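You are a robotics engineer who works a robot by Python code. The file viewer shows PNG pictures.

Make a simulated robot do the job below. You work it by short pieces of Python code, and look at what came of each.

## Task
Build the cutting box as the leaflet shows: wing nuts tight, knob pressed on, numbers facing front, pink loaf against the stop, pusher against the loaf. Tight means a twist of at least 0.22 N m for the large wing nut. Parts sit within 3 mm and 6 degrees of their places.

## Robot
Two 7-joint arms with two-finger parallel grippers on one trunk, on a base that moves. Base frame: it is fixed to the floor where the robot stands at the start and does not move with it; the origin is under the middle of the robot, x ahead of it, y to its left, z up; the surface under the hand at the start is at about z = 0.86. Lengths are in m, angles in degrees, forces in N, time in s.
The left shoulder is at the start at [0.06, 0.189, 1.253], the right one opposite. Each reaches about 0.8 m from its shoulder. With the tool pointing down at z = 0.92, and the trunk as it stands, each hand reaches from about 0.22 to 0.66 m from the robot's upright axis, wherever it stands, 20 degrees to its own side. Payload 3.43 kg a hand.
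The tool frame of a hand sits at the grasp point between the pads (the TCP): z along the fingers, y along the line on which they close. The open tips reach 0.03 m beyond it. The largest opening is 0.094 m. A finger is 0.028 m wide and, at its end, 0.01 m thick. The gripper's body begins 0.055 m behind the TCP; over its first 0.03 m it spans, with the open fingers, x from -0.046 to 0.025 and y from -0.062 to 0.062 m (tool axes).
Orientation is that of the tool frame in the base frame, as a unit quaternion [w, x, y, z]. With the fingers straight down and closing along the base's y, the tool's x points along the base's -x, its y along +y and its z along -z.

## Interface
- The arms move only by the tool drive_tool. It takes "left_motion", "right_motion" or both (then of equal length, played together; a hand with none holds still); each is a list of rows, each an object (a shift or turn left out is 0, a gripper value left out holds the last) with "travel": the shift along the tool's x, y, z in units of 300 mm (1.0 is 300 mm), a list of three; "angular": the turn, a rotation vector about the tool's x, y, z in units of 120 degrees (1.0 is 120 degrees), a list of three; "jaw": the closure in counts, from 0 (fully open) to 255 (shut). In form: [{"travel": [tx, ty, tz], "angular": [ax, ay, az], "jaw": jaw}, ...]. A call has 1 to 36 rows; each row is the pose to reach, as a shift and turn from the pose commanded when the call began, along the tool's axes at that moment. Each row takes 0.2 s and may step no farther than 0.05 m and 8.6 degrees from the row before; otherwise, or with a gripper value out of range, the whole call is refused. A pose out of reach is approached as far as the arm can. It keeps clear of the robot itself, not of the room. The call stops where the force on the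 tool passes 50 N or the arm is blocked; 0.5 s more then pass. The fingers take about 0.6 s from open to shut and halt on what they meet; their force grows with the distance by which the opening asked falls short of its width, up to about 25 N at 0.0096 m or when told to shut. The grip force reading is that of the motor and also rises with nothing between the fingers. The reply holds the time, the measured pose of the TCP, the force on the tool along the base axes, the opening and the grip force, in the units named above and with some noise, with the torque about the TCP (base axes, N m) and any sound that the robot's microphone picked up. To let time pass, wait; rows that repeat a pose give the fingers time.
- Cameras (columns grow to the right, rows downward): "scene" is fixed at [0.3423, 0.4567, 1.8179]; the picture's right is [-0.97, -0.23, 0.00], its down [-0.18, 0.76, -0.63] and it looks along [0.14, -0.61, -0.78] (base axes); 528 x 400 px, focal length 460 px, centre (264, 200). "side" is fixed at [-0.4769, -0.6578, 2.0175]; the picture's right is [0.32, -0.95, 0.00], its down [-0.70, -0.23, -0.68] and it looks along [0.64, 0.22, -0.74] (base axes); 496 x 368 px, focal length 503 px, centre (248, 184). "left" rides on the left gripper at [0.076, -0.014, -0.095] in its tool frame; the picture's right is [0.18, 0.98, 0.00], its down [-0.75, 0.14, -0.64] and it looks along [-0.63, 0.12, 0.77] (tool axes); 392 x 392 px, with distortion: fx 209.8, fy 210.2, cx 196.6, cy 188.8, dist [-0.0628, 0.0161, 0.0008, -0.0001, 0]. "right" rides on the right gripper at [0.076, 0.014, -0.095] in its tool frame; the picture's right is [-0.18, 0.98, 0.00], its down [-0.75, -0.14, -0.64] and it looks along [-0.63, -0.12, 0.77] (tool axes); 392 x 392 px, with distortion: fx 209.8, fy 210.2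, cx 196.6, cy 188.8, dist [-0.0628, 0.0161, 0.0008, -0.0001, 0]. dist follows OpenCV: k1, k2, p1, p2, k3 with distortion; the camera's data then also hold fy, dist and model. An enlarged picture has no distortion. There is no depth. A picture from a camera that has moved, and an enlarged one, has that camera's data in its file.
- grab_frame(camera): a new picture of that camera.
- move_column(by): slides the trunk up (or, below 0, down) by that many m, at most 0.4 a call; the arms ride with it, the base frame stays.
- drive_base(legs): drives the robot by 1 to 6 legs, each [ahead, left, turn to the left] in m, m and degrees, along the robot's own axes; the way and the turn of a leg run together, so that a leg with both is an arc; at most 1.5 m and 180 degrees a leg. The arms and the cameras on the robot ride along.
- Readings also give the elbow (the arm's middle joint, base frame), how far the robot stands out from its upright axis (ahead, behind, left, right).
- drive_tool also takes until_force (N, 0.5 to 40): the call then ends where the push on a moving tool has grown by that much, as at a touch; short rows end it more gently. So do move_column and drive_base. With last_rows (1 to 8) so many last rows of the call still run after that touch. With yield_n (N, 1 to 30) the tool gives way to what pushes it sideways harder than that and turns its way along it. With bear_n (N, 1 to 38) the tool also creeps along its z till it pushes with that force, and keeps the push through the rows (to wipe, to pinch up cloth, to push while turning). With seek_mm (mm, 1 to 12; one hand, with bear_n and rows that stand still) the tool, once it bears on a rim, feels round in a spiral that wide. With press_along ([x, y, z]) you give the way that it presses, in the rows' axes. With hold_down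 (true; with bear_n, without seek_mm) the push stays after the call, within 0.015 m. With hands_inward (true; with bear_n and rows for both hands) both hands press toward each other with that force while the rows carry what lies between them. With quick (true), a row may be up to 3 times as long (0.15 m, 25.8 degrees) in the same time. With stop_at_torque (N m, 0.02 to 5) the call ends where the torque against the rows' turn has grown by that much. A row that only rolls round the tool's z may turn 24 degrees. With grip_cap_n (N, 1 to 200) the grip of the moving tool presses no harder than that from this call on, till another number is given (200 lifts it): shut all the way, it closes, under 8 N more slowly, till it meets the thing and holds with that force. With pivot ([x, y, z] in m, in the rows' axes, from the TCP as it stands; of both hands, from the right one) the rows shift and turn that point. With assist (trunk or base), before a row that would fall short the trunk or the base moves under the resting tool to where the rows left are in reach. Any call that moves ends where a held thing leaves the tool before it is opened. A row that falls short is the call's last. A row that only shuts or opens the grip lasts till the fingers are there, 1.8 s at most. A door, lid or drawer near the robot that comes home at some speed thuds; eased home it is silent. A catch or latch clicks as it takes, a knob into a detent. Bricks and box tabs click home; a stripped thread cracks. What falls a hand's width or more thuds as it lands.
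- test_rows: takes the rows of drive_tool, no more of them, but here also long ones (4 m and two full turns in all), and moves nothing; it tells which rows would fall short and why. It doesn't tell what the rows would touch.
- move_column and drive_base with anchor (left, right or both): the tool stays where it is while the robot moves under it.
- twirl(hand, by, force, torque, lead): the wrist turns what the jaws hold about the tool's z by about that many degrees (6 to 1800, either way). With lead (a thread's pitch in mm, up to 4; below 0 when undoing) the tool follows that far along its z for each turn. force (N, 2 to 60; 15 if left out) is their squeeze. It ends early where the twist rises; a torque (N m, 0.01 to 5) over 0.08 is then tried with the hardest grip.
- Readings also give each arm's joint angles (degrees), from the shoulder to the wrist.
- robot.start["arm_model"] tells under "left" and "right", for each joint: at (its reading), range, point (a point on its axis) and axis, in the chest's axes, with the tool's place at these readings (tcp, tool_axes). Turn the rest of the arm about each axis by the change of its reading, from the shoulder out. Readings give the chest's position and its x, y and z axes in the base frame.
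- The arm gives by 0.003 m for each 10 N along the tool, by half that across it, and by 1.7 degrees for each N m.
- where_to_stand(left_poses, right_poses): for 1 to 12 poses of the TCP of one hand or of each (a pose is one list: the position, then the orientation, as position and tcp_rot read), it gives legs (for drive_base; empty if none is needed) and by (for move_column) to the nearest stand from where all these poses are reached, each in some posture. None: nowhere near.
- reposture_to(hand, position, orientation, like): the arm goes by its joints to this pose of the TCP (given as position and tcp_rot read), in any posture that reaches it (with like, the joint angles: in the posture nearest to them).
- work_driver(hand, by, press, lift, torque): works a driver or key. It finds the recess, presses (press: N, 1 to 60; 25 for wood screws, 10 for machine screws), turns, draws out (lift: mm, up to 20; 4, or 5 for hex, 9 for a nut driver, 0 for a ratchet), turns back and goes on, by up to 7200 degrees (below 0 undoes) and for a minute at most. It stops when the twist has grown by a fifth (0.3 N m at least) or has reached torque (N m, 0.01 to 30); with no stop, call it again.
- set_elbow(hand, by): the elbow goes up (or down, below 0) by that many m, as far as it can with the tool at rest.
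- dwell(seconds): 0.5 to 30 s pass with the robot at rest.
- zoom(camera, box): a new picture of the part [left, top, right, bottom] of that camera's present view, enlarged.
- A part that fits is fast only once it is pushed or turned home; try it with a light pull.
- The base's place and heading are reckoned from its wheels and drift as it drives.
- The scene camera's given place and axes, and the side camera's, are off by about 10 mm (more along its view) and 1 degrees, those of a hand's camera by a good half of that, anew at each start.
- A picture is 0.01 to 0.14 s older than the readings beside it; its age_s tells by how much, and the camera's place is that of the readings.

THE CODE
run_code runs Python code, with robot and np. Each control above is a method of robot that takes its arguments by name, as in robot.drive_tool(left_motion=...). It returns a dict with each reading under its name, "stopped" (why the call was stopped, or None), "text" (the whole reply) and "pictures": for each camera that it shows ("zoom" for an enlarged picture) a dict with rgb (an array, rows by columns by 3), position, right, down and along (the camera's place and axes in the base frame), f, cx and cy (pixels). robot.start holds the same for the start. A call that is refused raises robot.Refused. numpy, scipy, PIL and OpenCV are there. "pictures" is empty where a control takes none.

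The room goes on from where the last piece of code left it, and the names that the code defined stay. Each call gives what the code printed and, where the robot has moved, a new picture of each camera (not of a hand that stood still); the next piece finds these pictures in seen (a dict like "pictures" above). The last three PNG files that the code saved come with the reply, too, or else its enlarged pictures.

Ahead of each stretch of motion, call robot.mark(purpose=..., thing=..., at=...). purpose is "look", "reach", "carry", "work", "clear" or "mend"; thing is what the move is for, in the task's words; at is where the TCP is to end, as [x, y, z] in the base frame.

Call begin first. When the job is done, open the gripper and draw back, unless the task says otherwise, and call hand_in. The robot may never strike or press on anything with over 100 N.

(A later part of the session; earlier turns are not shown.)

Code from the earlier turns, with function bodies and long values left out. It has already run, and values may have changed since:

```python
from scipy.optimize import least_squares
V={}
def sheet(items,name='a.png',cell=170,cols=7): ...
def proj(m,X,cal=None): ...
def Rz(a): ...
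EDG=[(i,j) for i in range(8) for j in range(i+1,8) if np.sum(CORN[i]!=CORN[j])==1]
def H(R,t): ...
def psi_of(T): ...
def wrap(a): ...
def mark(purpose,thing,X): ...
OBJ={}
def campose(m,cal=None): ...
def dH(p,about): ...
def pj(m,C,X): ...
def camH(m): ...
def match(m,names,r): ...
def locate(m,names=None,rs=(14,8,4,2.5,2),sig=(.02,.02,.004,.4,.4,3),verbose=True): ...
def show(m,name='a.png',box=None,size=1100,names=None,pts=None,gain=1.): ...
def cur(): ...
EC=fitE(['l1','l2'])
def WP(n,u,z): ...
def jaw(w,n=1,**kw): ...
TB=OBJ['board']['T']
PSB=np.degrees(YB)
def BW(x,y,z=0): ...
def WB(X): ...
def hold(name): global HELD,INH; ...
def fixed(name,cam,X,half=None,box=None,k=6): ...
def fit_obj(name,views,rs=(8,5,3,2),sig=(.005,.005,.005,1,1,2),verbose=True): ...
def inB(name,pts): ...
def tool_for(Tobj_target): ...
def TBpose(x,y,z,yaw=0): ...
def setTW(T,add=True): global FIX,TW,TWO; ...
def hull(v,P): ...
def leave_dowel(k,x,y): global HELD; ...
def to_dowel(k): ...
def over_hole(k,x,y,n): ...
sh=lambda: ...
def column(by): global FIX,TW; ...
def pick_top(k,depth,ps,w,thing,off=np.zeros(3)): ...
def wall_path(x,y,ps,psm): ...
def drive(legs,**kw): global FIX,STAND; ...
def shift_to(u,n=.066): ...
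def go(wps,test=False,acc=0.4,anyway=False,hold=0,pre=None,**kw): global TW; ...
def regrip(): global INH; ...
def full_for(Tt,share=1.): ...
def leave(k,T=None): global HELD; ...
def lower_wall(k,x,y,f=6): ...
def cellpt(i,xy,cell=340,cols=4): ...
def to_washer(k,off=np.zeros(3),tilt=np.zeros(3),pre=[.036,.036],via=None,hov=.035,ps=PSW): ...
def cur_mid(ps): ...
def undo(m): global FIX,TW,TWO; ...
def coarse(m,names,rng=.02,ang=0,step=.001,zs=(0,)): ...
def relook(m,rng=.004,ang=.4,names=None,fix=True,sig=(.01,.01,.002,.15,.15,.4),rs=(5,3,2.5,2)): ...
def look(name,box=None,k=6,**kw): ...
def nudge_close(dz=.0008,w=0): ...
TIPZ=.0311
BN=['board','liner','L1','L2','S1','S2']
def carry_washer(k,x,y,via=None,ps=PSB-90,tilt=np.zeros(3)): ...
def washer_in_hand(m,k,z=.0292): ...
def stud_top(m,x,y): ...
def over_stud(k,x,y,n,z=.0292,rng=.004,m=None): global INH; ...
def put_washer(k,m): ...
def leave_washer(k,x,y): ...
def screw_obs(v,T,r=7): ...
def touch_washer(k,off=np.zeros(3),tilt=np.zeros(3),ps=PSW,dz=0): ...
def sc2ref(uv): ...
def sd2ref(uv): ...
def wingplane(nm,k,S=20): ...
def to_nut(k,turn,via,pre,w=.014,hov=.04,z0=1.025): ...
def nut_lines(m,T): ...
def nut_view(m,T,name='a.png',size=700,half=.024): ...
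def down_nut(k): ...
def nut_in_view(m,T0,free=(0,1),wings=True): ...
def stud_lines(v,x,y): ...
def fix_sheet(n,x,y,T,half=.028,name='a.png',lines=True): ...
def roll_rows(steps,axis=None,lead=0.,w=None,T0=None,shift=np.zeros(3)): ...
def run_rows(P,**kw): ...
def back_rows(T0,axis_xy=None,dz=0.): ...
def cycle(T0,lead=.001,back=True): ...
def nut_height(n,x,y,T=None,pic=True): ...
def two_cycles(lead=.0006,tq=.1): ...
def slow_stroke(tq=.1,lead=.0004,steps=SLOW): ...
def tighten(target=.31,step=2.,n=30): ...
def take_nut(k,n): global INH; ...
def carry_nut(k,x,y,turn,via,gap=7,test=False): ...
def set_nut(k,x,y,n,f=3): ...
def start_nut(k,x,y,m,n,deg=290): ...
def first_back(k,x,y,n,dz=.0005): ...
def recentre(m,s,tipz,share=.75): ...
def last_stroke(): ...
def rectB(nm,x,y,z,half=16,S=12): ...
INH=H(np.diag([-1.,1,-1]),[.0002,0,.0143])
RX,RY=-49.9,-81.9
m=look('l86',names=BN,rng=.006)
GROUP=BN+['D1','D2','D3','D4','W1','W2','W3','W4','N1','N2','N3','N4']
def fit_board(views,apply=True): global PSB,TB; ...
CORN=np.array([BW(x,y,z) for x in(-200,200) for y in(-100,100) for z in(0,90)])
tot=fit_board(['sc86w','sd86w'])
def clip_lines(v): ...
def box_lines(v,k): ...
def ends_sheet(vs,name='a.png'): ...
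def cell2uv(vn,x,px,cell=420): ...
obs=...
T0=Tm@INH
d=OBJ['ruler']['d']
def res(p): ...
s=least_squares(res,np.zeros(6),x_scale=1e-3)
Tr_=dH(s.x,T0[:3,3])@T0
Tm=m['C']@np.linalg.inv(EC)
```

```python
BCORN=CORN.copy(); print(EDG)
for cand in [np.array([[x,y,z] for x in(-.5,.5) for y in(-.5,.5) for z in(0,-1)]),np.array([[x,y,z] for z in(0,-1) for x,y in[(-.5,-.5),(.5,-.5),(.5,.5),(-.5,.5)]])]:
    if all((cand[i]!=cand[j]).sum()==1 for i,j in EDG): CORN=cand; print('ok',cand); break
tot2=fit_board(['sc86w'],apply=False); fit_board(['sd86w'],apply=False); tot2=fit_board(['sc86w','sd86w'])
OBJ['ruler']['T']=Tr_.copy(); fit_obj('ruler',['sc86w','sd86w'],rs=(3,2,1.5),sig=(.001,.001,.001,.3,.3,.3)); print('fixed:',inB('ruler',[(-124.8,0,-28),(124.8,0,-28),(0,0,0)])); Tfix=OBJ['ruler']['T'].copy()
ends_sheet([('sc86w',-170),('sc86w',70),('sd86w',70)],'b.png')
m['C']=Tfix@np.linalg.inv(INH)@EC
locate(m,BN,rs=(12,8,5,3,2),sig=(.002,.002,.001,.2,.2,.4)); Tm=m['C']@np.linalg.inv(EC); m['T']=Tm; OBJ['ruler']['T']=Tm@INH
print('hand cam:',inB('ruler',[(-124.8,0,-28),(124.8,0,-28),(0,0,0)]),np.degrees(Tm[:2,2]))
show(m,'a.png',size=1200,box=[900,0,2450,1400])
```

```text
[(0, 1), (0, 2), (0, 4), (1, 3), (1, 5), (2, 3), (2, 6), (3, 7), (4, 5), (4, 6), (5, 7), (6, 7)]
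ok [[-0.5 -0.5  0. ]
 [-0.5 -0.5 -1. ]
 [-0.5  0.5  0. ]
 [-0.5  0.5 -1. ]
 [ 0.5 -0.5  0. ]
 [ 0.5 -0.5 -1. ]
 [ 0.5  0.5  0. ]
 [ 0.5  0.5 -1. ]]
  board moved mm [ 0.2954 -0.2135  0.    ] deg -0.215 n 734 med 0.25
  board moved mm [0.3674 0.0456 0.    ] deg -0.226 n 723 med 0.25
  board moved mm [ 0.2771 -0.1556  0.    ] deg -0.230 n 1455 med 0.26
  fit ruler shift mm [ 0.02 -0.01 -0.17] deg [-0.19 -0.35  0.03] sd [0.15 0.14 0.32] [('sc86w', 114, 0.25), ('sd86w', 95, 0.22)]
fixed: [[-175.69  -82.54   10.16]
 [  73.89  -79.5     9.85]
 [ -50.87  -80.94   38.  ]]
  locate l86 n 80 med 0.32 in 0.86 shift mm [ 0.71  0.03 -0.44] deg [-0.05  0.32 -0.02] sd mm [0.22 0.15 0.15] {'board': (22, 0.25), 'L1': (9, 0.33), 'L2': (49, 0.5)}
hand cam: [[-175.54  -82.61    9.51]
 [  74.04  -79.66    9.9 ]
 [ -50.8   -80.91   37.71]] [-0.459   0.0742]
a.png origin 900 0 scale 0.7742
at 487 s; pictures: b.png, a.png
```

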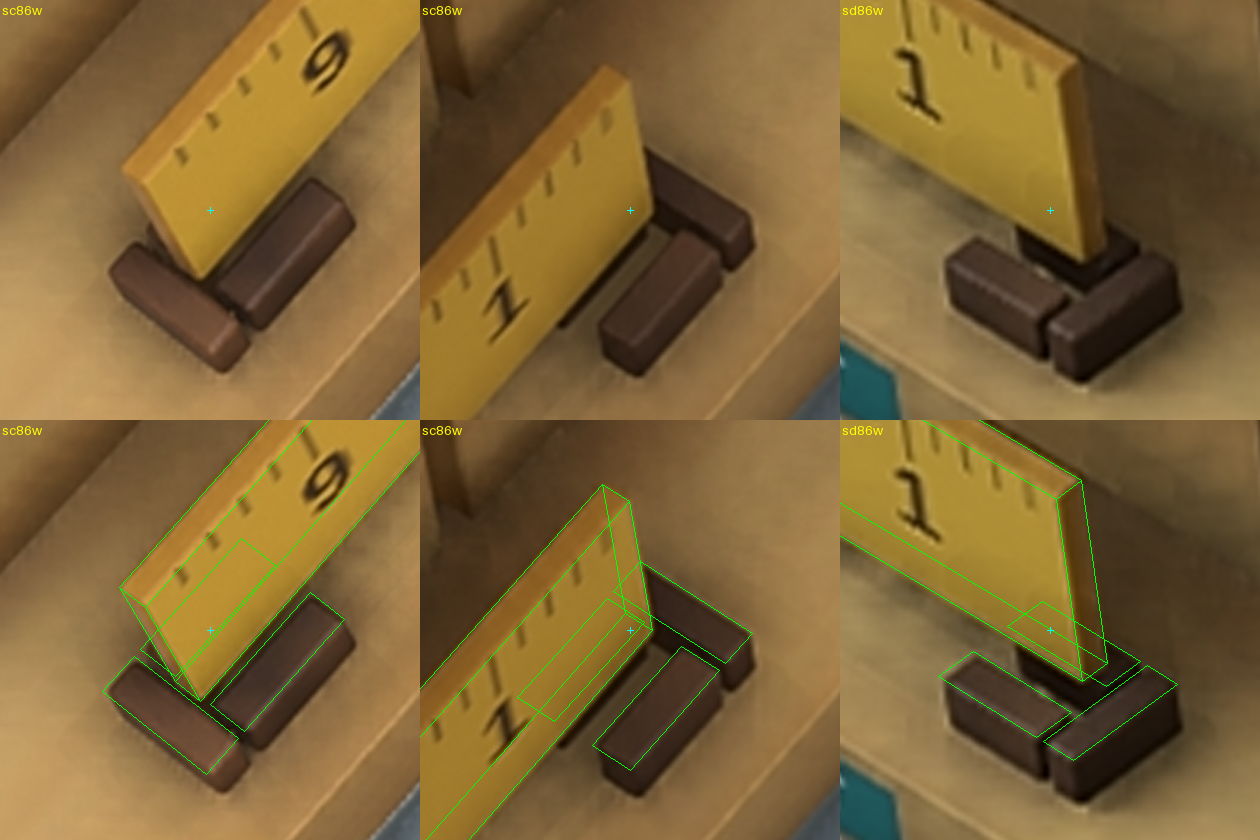

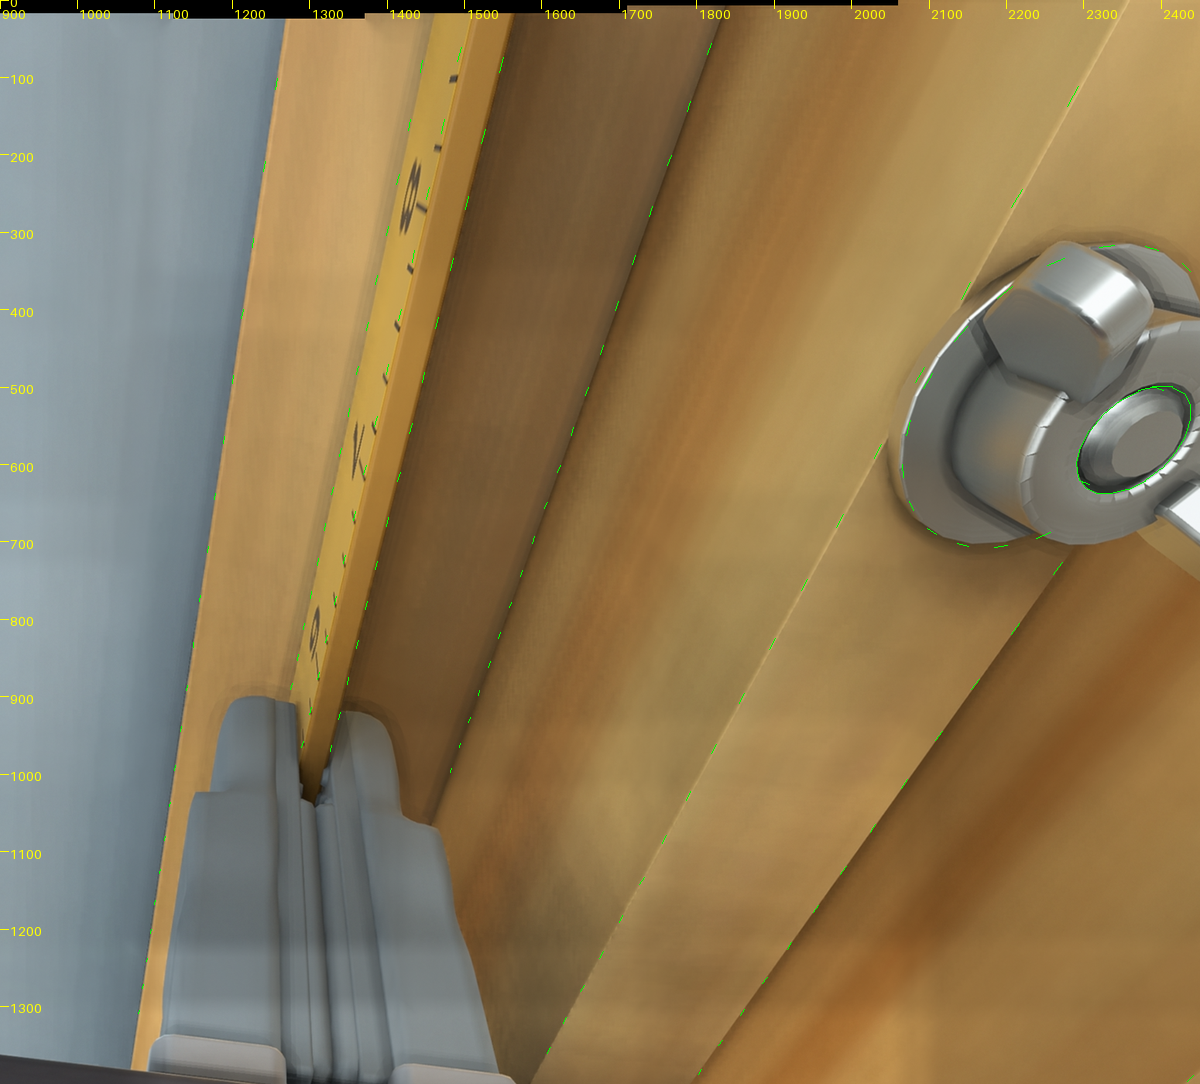

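```python
setTW(Tm); Tc=cur(); Tobj=H(Rz(np.radians(PSB+.65)),BW(-50.8,-81.0,37.85)); dT=TBpose(RX,RY,37.3)@np.linalg.inv(Tobj); Tn=dT@Tc; print((Tn-Tc)[:3,3]*1000,wrap(psi_of(Tn)-psi_of(Tc)))
go([dict(p=Tn[:3,3],psi=psi_of(Tn),v=.05)],hold=1)
def ruler_now(n,Tguess):
    OBJ['ruler']['T']=Tguess.copy(); fixed(f'sc{n}w','scene',BCORN,half=5); fixed(f'sd{n}w','side',BCORN,half=5)
    fit_obj('ruler',[f'sc{n}w',f'sd{n}w'],rs=(4,3,2,1.5),sig=(.001,.001,.001,.3,.3,.3)); print('fixed:',inB('ruler',[(-124.8,0,-28),(124.8,0,-28),(0,0,0)]))
    ends_sheet([(f'sc{n}w',-170),(f'sc{n}w',70),(f'sd{n}w',70)])
ruler_now(87,dT@Tfix)
Tk=OBJ['ruler']['T'].copy(); m=look('l87',names=BN,rng=.001,fix=False); print('hand cam:',inB('ruler',[(-124.8,0,-28),(124.8,0,-28),(0,0,0)]))
```

```text
[-1.166  -0.5179 -0.55  ] -0.6500000000000341
t 488.5 stop: None | W [0.6408 0.0733 0.9331] psi 68.61 read-W mm [ 0.2 -0.3  0.7] 0.08 tilt [-0.76 -0.12] 
   F [-0.4, 0.0, -0.6] M [0.0, 0.0, -0.01] w 0.003 g 24.4 | J [122.1, 50.4, 36.8, 68.7, -0.3, 24.7, -133.2] chest z 1.2994
  fit ruler shift mm [-1.24 -0.53  1.03] deg [-0.12 -0.07 -0.19] sd [0.16 0.15 0.34] [('sc87w', 115, 0.24), ('sd87w', 95, 0.24)]
fixed: [[-173.82  -82.52   10.46]
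 [  75.78  -83.16   10.51]
 [ -49.03  -82.81   38.49]]
  coarse 3.39 [-0.0005  0.001   0.001   0.4   ]
  locate l87 n 72 med 0.24 in 0.97 shift mm [ 0.29  0.34 -0.08] deg [-0.02 -0.07 -0.33] sd mm [0.19 0.15 0.11] {'board': (13, 0.27), 'L1': (11, 0.01), 'L2': (48, 0.25)}
  tool [0.6403 0.0744 0.9341] psi 68.75 tilt [-0.69 -0.14] | vs expected mm [-0.44  1.06  0.94] 0.14
hand cam: [[-175.27  -82.51    9.27]
 [  74.32  -83.34   10.93]
 [ -50.66  -82.63   38.1 ]]
at 488 s; pictures: scene, side, a.png
```

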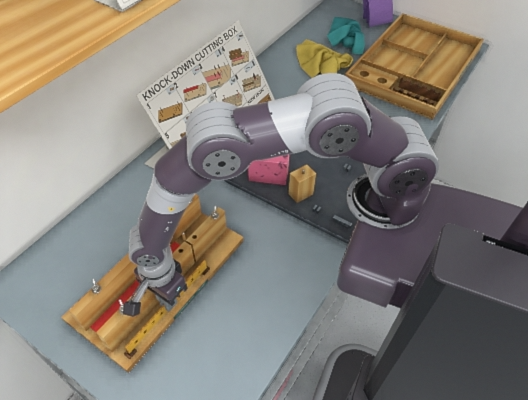

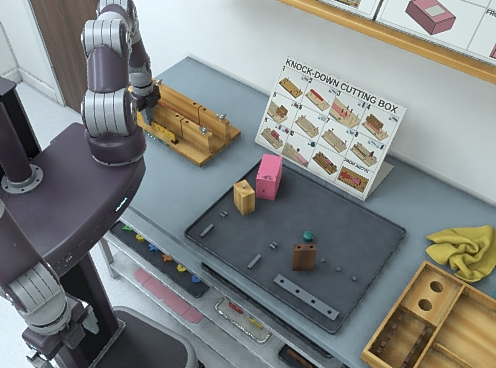

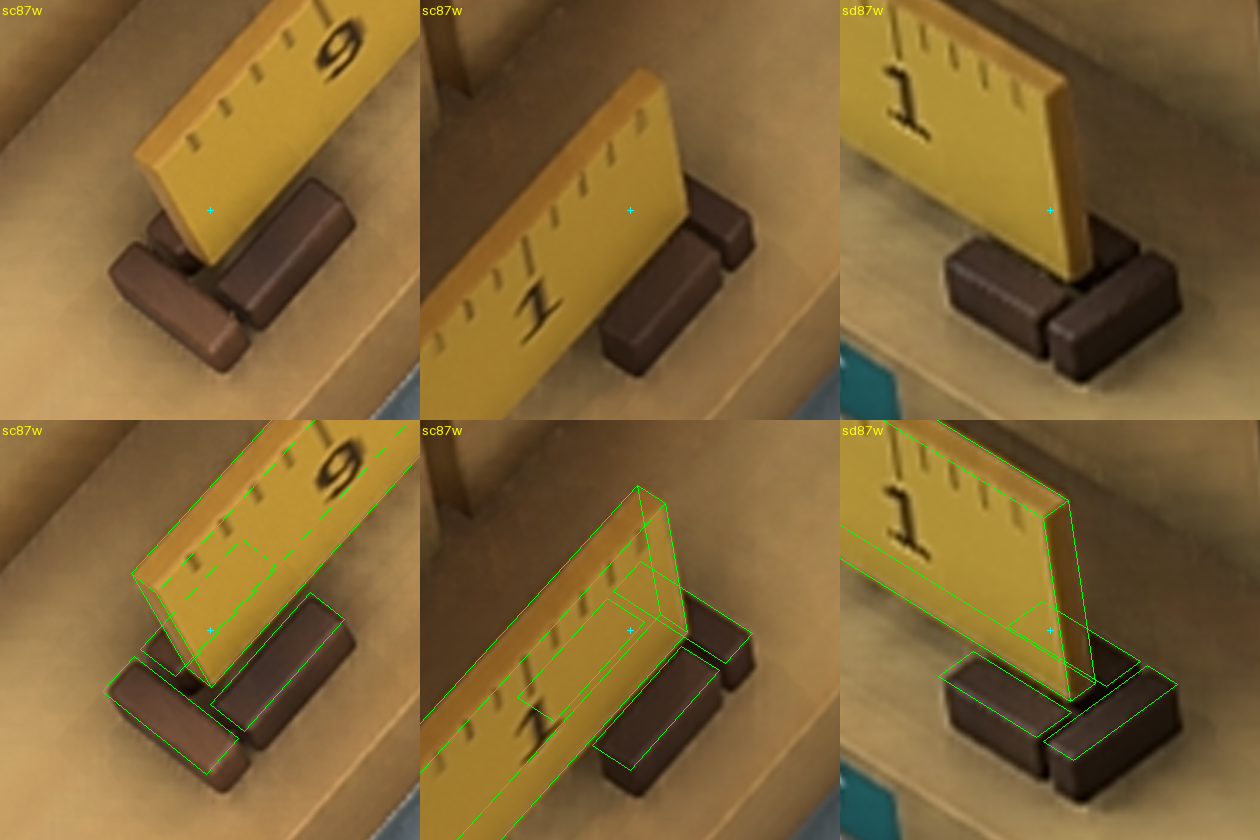

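```python
Tm=Tk@np.linalg.inv(INH); setTW(H(m['T'][:3,:3],Tm[:3,3])); Tc=cur(); p=Tc[:3,3]+BW(-.75,.8,0)-BW(0,0,0); ps=psi_of(Tc)+.12
r=go([dict(p=p+[0,0,-.0005],psi=ps,b=.0003,v=.02),dict(p=p+[0,0,-.012],psi=ps,v=.04)],until_force=2.5)
Tg=Tk.copy(); Tg[:3,3]+=cur()[:3,3]-Tc[:3,3]; ruler_now(88,Tg)
```

```text
t 489.7 stop: None | W [0.6404 0.0733 0.932 ] psi 68.76 read-W mm [-1.  -0.5 -0. ] -0.04 tilt [-0.76 -0.12] 
   F [0.0, 0.1, 0.6] M [-0.01, 0.0, 0.0] w 0.003 g 24.8 | J [122.2, 50.9, 36.7, 68.3, -0.3, 24.8, -133.3] chest z 1.2994
    ["stopped in row 4 (left hand): the force on the tool changed by as much as was asked; the commanded pose now lies on the row's line, as far along as the tool got"]
  fit ruler shift mm [-0.15 -0.26  0.78] deg [-0.06 -0.02 -0.02] sd [0.16 0.15 0.36] [('sc88w', 114, 0.21), ('sd88w', 89, 0.25)]
fixed: [[-174.25  -81.69    8.66]
 [  75.35  -82.43    8.91]
 [ -49.48  -82.05   36.79]]
at 490 s; pictures: scene, side, a.png
```

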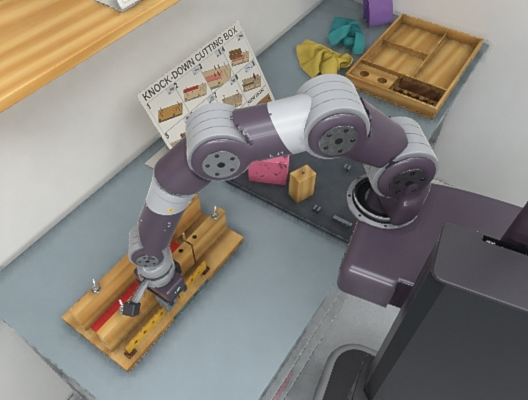

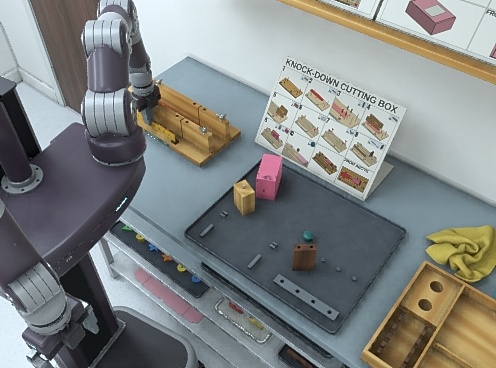

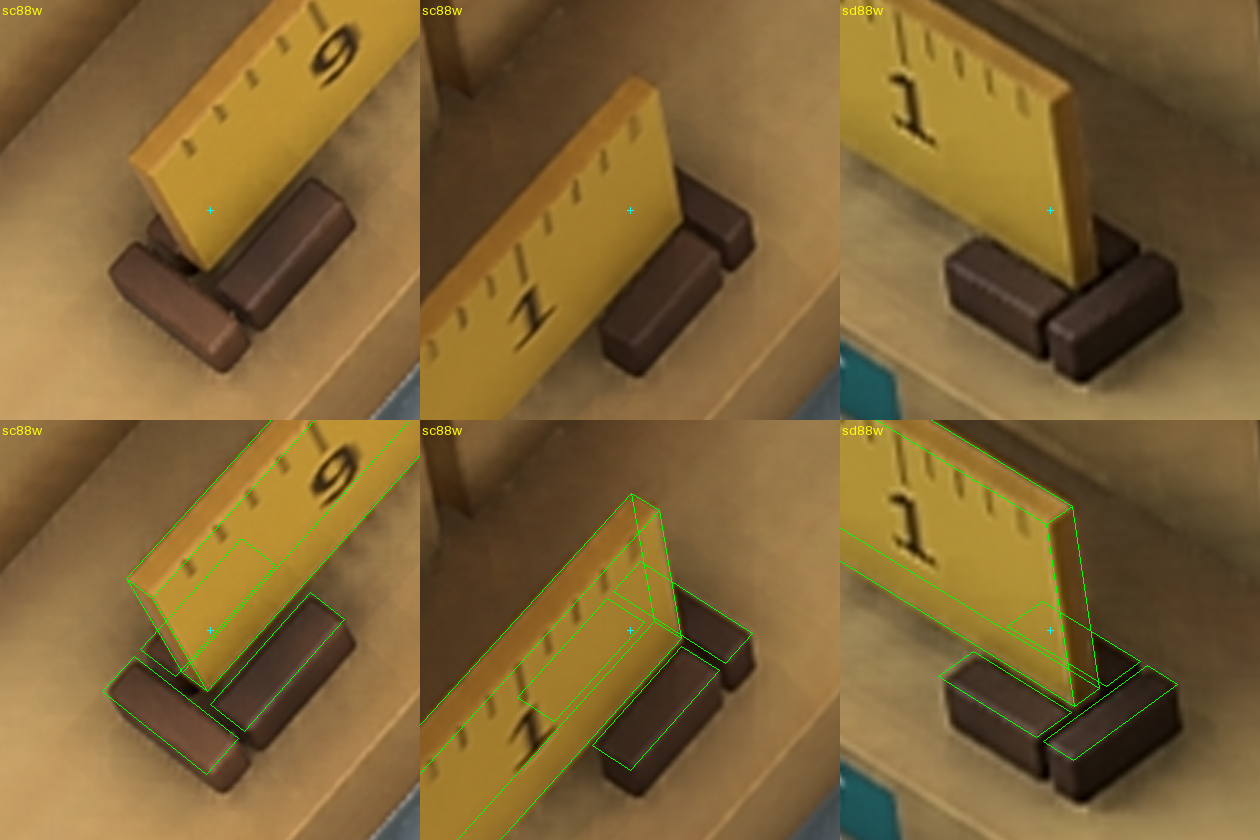

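```python
Tk=OBJ['ruler']['T'].copy(); Tc=cur(); p=Tc[:3,3]+BW(-.5,.25,0)-BW(0,0,0); ps=psi_of(Tc)+.3
r=go([dict(p=p+[0,0,.0002],psi=ps,b=.0001,v=.02),dict(p=p+[0,0,-.011],psi=ps,v=.04)],until_force=3)
Tg=Tk.copy(); Tg[:3,3]+=cur()[:3,3]-Tc[:3,3]; ruler_now(89,Tg)
```

```text
t 491.9 stop: None | W [0.6409 0.0737 0.925 ] psi 69.06 read-W mm [-1.3 -0.6 -0. ] 0.07 tilt [-0.67 -0.05] 
   F [-0.6, 0.2, 0.8] M [0.1, -0.04, -0.04] w 0.003 g 25.3 | J [122.2, 52.4, 36.4, 67.1, -0.5, 24.6, -132.7] chest z 1.2994
    ["stopped in row 8 (left hand): the force on the tool changed by as much as was asked; the commanded pose now lies on the row's line, as far along as the tool got"]
  fit ruler shift mm [ 0.31  0.54 -1.05] deg [-0.    0.12  0.35] sd [0.17 0.16 0.38] [('sc89w', 106, 0.24), ('sd89w', 93, 0.48)]
fixed: [[-175.34  -82.16    0.6 ]
 [  74.26  -81.39    1.05]
 [ -50.59  -81.71   28.82]]
at 492 s; pictures: scene, left, side, a.png
```

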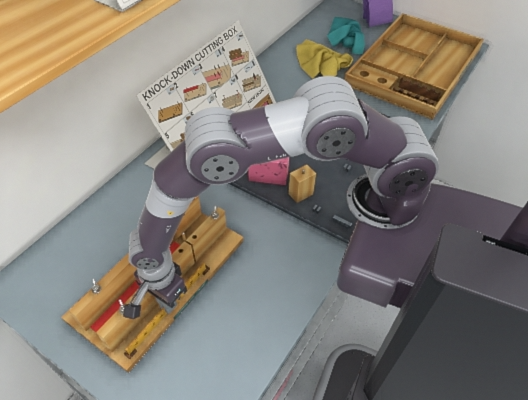

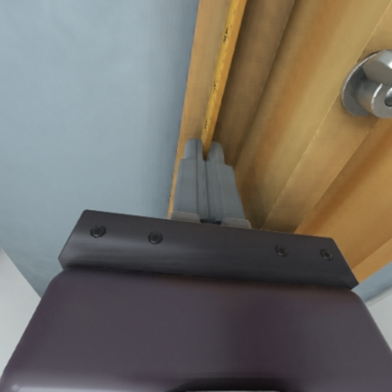

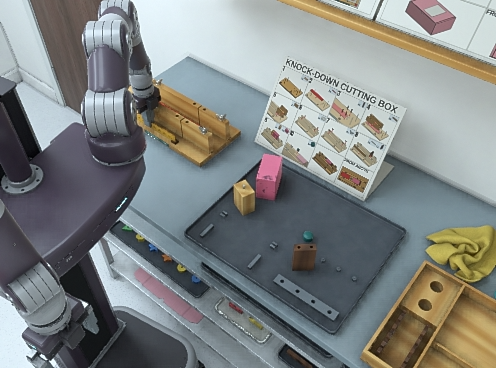

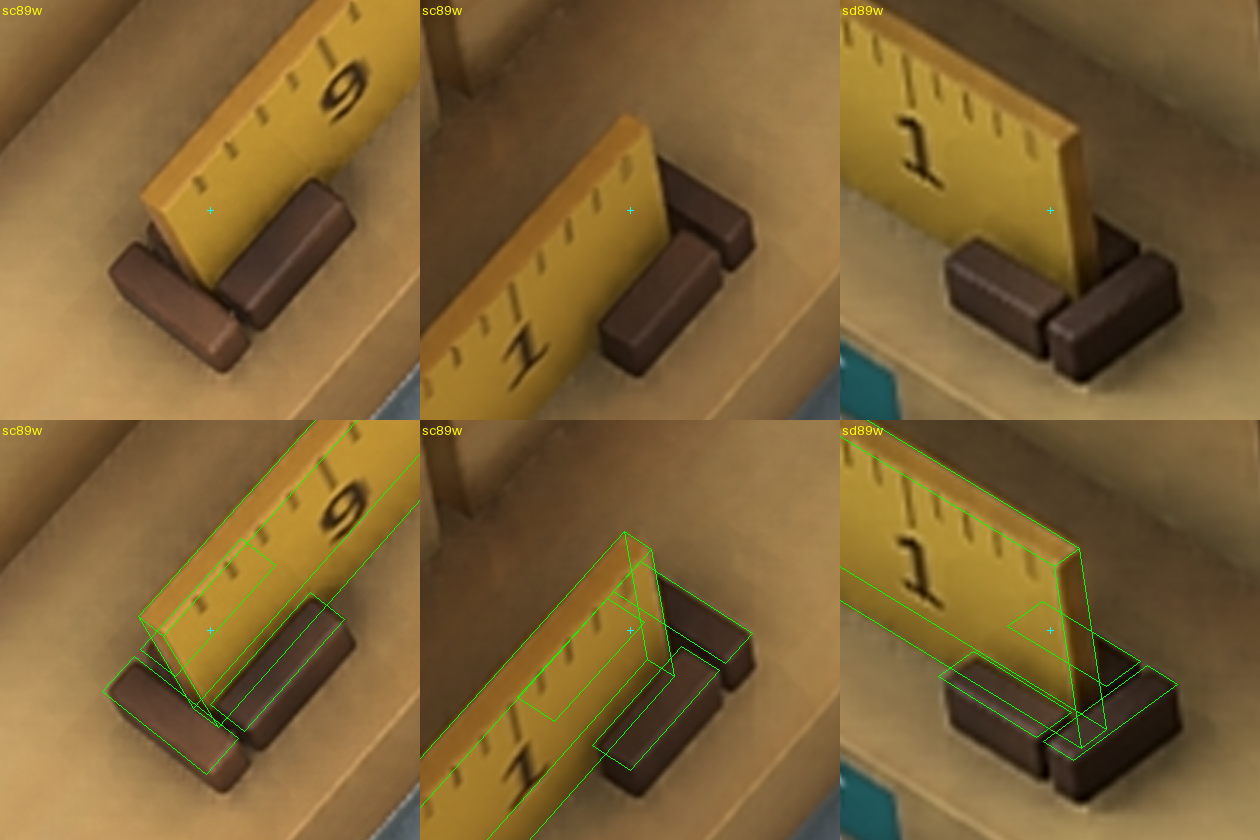

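```python
leave('ruler',TBpose(-50.5,-81.8,28)); GROUP.append('ruler')
p0=cur()[:3,3]; T=OBJ['stop']['T']; c=T[:3,3]; ps=psi_of(T)+180; SD=.045; ps0=psi_of(cur())
mark('reach','stop',c+[0,0,TIPZ-SD])
go([dict(p=p0+[0,0,.025],w=.012,v=.4,b=.005),dict(p=np.r_[p0[:2],1.03],w=.012,v=.9,b=.025),dict(p=WP(.52,-.05,1.05),psi=(ps+ps0)/2,b=.12,w=.038),dict(p=np.r_[c[:2],1.04],psi=ps,b=.025),dict(p=c+[0,0,TIPZ+.012],psi=ps,v=.6)],pre=[.012])
m=look('l90',rng=.006); show(m,'a.png',size=1100)
ruler_now(90,OBJ['ruler']['T']); import shutil; shutil.copy('a.png','b.png'); show(m,'a.png',size=1100)
```

```text
t 497.9 stop: None | W [ 0.274  -0.5571  1.001 ] psi 110.45 read-W mm [-1.7  1.   5.2] -0.09 tilt [-0.64 -0.13] 
   F [0.2, -0.3, 0.3] M [0.03, 0.01, 0.02] w 0.0381 g 0.0 | J [13.5, 47.6, 28.3, 68.0, 1.1, 36.0, 16.0] chest z 1.2994
  coarse 3.51 [ 0.     -0.0005  0.004   0.    ]
  locate l90 n 315 med 0.25 in 0.96 shift mm [-0.34  0.36  0.79] deg [-0.06 -0.05  0.08] sd mm [0.17 0.12 0.11] {'stop': (142, 0.37), 'rack': (173, 0.25)}
  tool [ 0.2738 -0.5573  1.0059] psi 110.44 tilt [-0.59 -0.19] | vs expected mm [-0.15 -0.2   4.9 ] -0.01
a.png origin 0 0 scale 0.4409
  fit ruler shift mm [-0.11  0.11  0.56] deg [-0.11 -0.25  0.22] sd [0.15 0.16 0.34] [('sc90w', 146, 0.22), ('sd90w', 114, 0.24)]
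fixed: [[-175.35  -82.28    0.53]
 [  74.24  -81.34    0.6 ]
 [ -50.56  -81.94   28.56]]
a.png origin 0 0 scale 0.4409
at 498 s; pictures: scene, left, side, b.png, a.png
```

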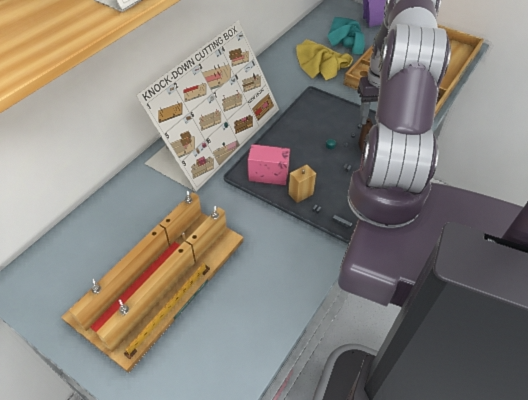

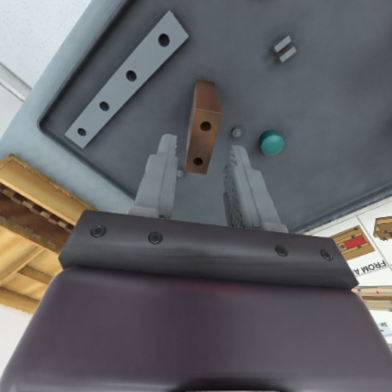

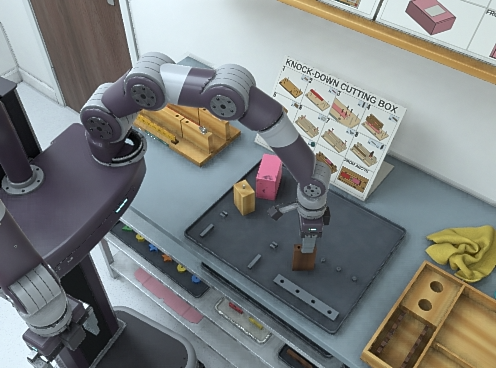

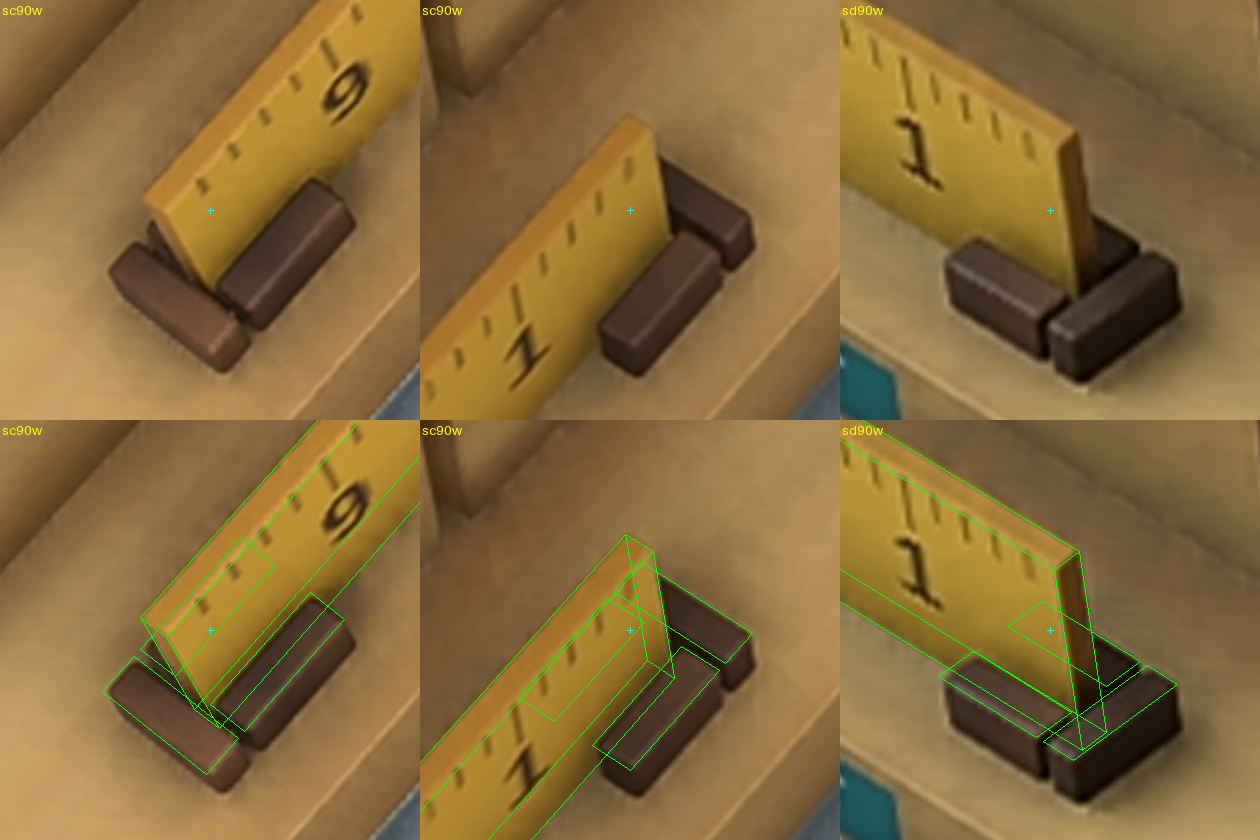

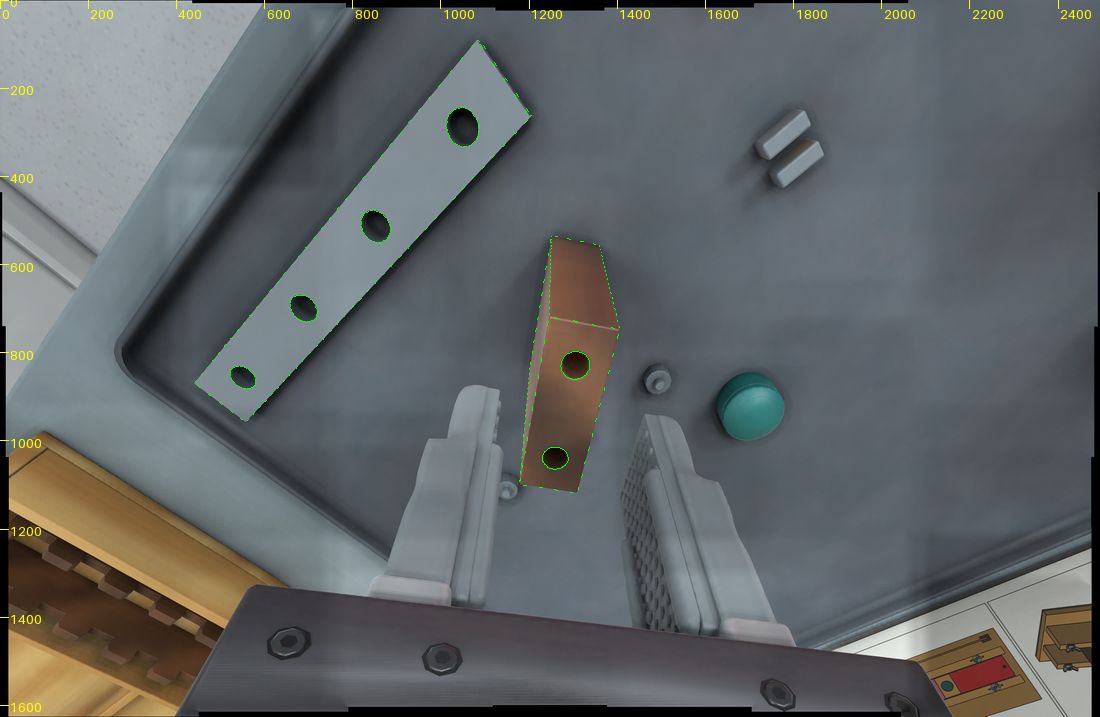

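```python
g=c+[0,0,TIPZ-SD]; go([dict(p=g+[0,0,.045],psi=ps,b=.004,v=.4),dict(p=g,psi=ps,v=.5)])
m=look('l91',rng=.002); I0=np.linalg.inv(m['T'])@OBJ['stop']['T']; print(I0[:3,3]*1000,psi_of(I0))
if abs(I0[1,3])<.0015:
    jaw(0); hold('stop'); m=look('l92',rng=.002); fit_obj('stop',['l92'],sig=(.001,.002,.0005,.5,.5,1)); INH=np.linalg.inv(m['T'])@OBJ['stop']['T']; print(INH); show(m,'a.png',size=1100)
```

```text
t 499.1 stop: None | W [ 0.274  -0.5571  0.944 ] psi 110.45 read-W mm [-1.2 -0.   0.1] -0.12 tilt [-0.64 -0.13] 
   F [0.1, 0.4, -0.8] M [-0.01, 0.0, 0.04] w 0.0381 g 0.1 | J [13.4, 57.3, 28.6, 62.1, 1.2, 32.0, 15.9] chest z 1.2994
  coarse 3.58 [-0.0005 -0.0005  0.      0.    ]
  locate l91 n 290 med 0.26 in 0.93 shift mm [-0.21 -0.    0.03] deg [ 0.04 -0.05  0.12] sd mm [0.12 0.09 0.06] {'stop': (115, 0.44), 'rack': (175, 0.25)}
  tool [ 0.2735 -0.5574  0.9441] psi 110.45 tilt [-0.59 -0.09] | vs expected mm [-0.48 -0.34  0.02] 0.01
[  0.18     0.4249 -13.8809] -179.99165736983701
t 499.6 stop: None | W [ 0.2735 -0.5574  0.9441] psi 110.43 read-W mm [ 0.2  0.  -0.4] -0.12 tilt [-0.64 -0.12] 
   F [-0.2, -0.4, 0.1] M [-0.04, 0.01, 0.01] w 0.0236 g 24.8 | J [13.4, 57.4, 28.5, 62.0, 1.2, 32.0, 15.9] chest z 1.2994
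in hand [  0.1507   0.566  -13.8762]
  coarse 3.59 [0.0005 0.0005 0.     0.    ]
  locate l92 n 174 med 0.24 in 0.96 shift mm [-0.44 -0.41 -0.55] deg [ 0.02 -0.03  0.14] sd mm [0.43 0.22 0.24] {'rack': (174, 0.24)}
  tool [ 0.2738 -0.5572  0.9435] psi 110.45 tilt [-0.61 -0.1 ] | vs expected mm [ 0.28  0.24 -0.56] 0.02
  fit stop shift mm [-0.36 -0.6   0.04] deg [-0.02 -0.47 -0.04] sd [0.08 0.11 0.16] [('l92', 91, 0.23)]
[[-1.     -0.0004  0.0032 -0.0003]
 [-0.0004  1.     -0.0076  0.    ]
 [-0.0032 -0.0076 -1.     -0.0139]
 [ 0.      0.      0.      1.    ]]
a.png origin 0 0 scale 0.4409
at 500 s; pictures: scene, left, side, a.png
```

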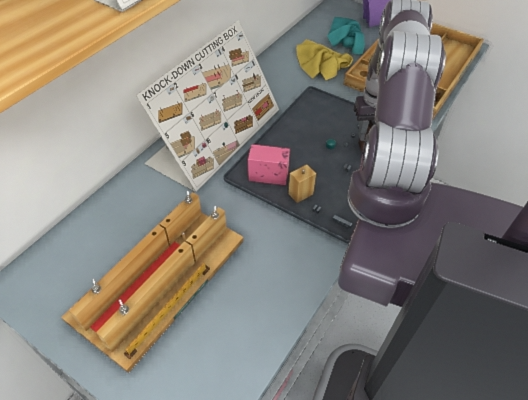

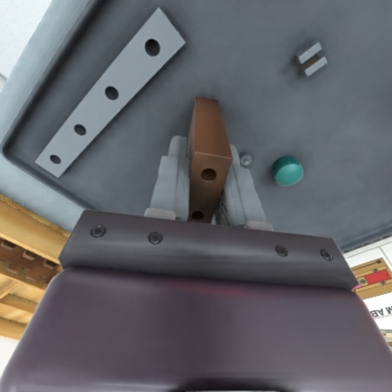

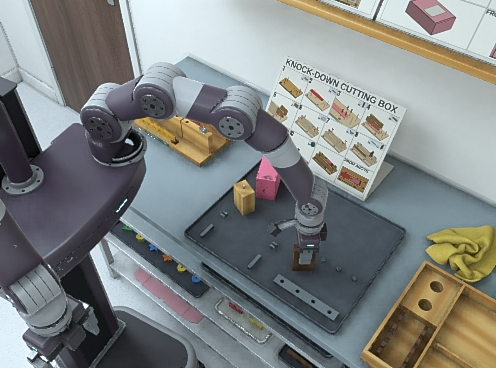

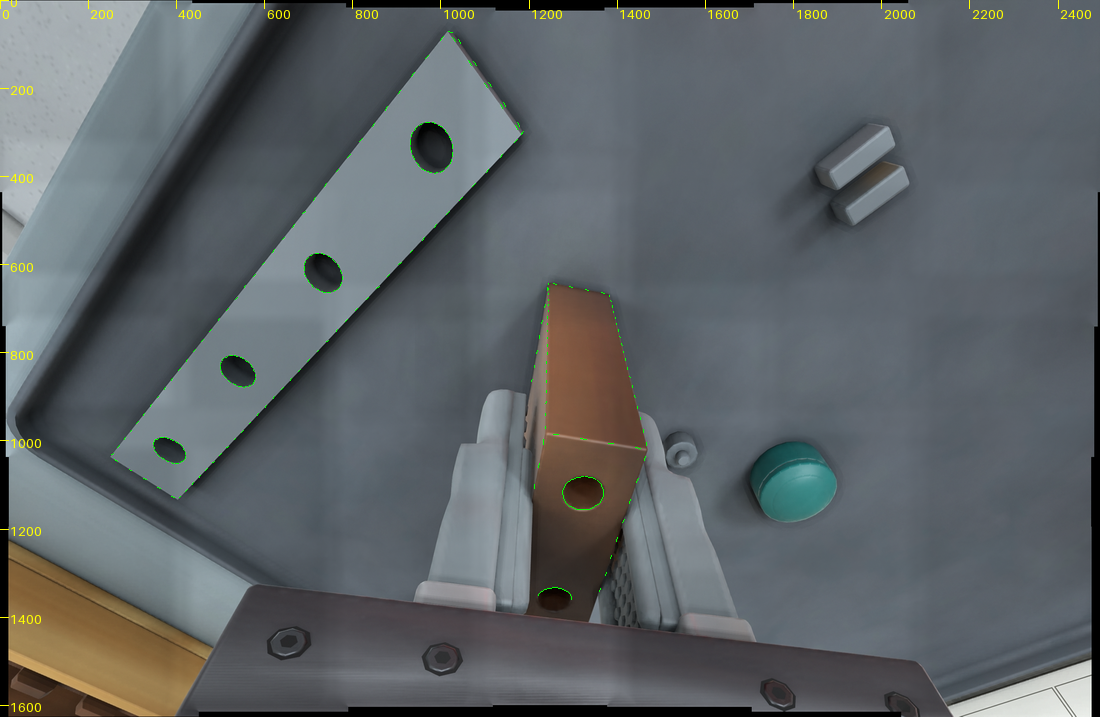

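```python
p0=cur()[:3,3]; t,ps=tool_for(TBpose(111,0,95+86,90)); print(WB(t),ps); mark('carry','stop',t-[0,0,.086]); ps0=psi_of(cur())
wp=[dict(p=p0+[0,0,.02],v=.4,b=.005),dict(p=np.r_[p0[:2],1.07],b=.04),dict(p=WP(.58,-.15,1.085),b=.12,psi=(ps+ps0)/2),dict(p=np.r_[t[:2],1.08],psi=ps,b=.015),dict(p=t,psi=ps,v=.5)]
go(wp,test=True); go(wp)
def held_fit(k,n,rng=.006,fixedcams=True):
    global INH
    m=look(f'l{n}',names=BN,rng=rng); vs=[f'l{n}']
    fit_obj(k,vs,rs=(3,2.5,2),sig=(.0005,.0005,.0005,.4,.4,.4)); INH=np.linalg.inv(m['T'])@OBJ[k]['T']; h=OBJ[k]['d'][2]*1000; L=OBJ[k]['d'][0]*500
    print('hand cam:',inB(k,[(-L,0,-h),(L,0,-h),(0,0,-h),(0,0,0)])); show(m,'a.png',size=1100)
    if fixedcams:
        Tk=OBJ[k]['T'].copy(); X=np.array([Tk[:3,3],Tk[:3,3]-[0,0,h/1000]])
        for cam,pre in(('scene','sc'),('side','sd')): v=fixed(f'{pre}{n}',cam,X,half=26); v['tool']=m['T']
        fit_obj(k,[f'sc{n}',f'sd{n}'],rs=(4,3,2,1.5),sig=(.001,.001,.001,.5,.5,.5)); print('fixed:   ',inB(k,[(-L,0,-h),(L,0,-h),(0,0,-h),(0,0,0)])); m['Tfix']=OBJ[k]['T'].copy()
        show(f'sc{n}','b.png',size=700); show(f'sd{n}','c.png',size=700); OBJ[k]['T']=Tk
    return m
m=held_fit('stop',93)
```

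```text
[111.1697  -0.3124 167.087 ] 158.93287544142737
19 rows: every row is in reach
t 504.6 stop: None | W [ 0.6589 -0.1061  1.0487] psi 158.93 read-W mm [ 1.7 -0.5 -6.4] -0.34 tilt [-0.96 -0.18] 
   F [-0.9, -0.7, -0.3] M [0.01, 0.01, 0.03] w 0.0236 g 25.0 | J [97.7, 32.8, 33.5, 82.6, 0.3, 31.8, -19.2] chest z 1.2996
  coarse 3.14 [ 0.      0.0005 -0.004   0.4   ]
  locate l93 n 494 med 0.48 in 0.77 shift mm [-0.12 -0.3  -1.13] deg [ 0.11 -0.07 -0.14] sd mm [0.1  0.13 0.08] {'board': (50, 0.41), 'liner': (46, 1.17), 'L1': (101, 0.29), 'L2': (132, 0.27), 'S1': (46, 0.73), 'S2': (119, 0.68)}
  tool [ 0.6594 -0.106   1.0437] psi 158.86 tilt [-0.89 -0.07] | vs expected mm [ 0.51  0.08 -5.05] -0.07
  fit stop shift mm [ 0.09 -0.03 -0.03] deg [-0.09  0.04  0.04] sd [0.13 0.04 0.17] [('l93', 92, 0.3)]
hand cam: [[110.84 -28.72  81.23]
 [110.9   28.07  80.61]
 [110.87  -0.33  80.92]
 [110.79   0.7  175.91]]
a.png origin 0 0 scale 0.4409
  fit stop shift mm [-0.53  0.16  0.36] deg [-0.14 -0.25 -0.35] sd [0.09 0.11 0.11] [('sc93', 87, 0.42), ('sd93', 95, 0.27)]
fixed:    [[110.77 -28.81  81.44]
 [111.18  27.99  81.11]
 [110.98  -0.41  81.28]
 [110.83   0.15 176.28]]
b.png origin 0 0 scale 1.3233
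c.png origin 0 0 scale 1.4085
at 505 s; pictures: scene, left, side, a.png, b.png, c.png
```

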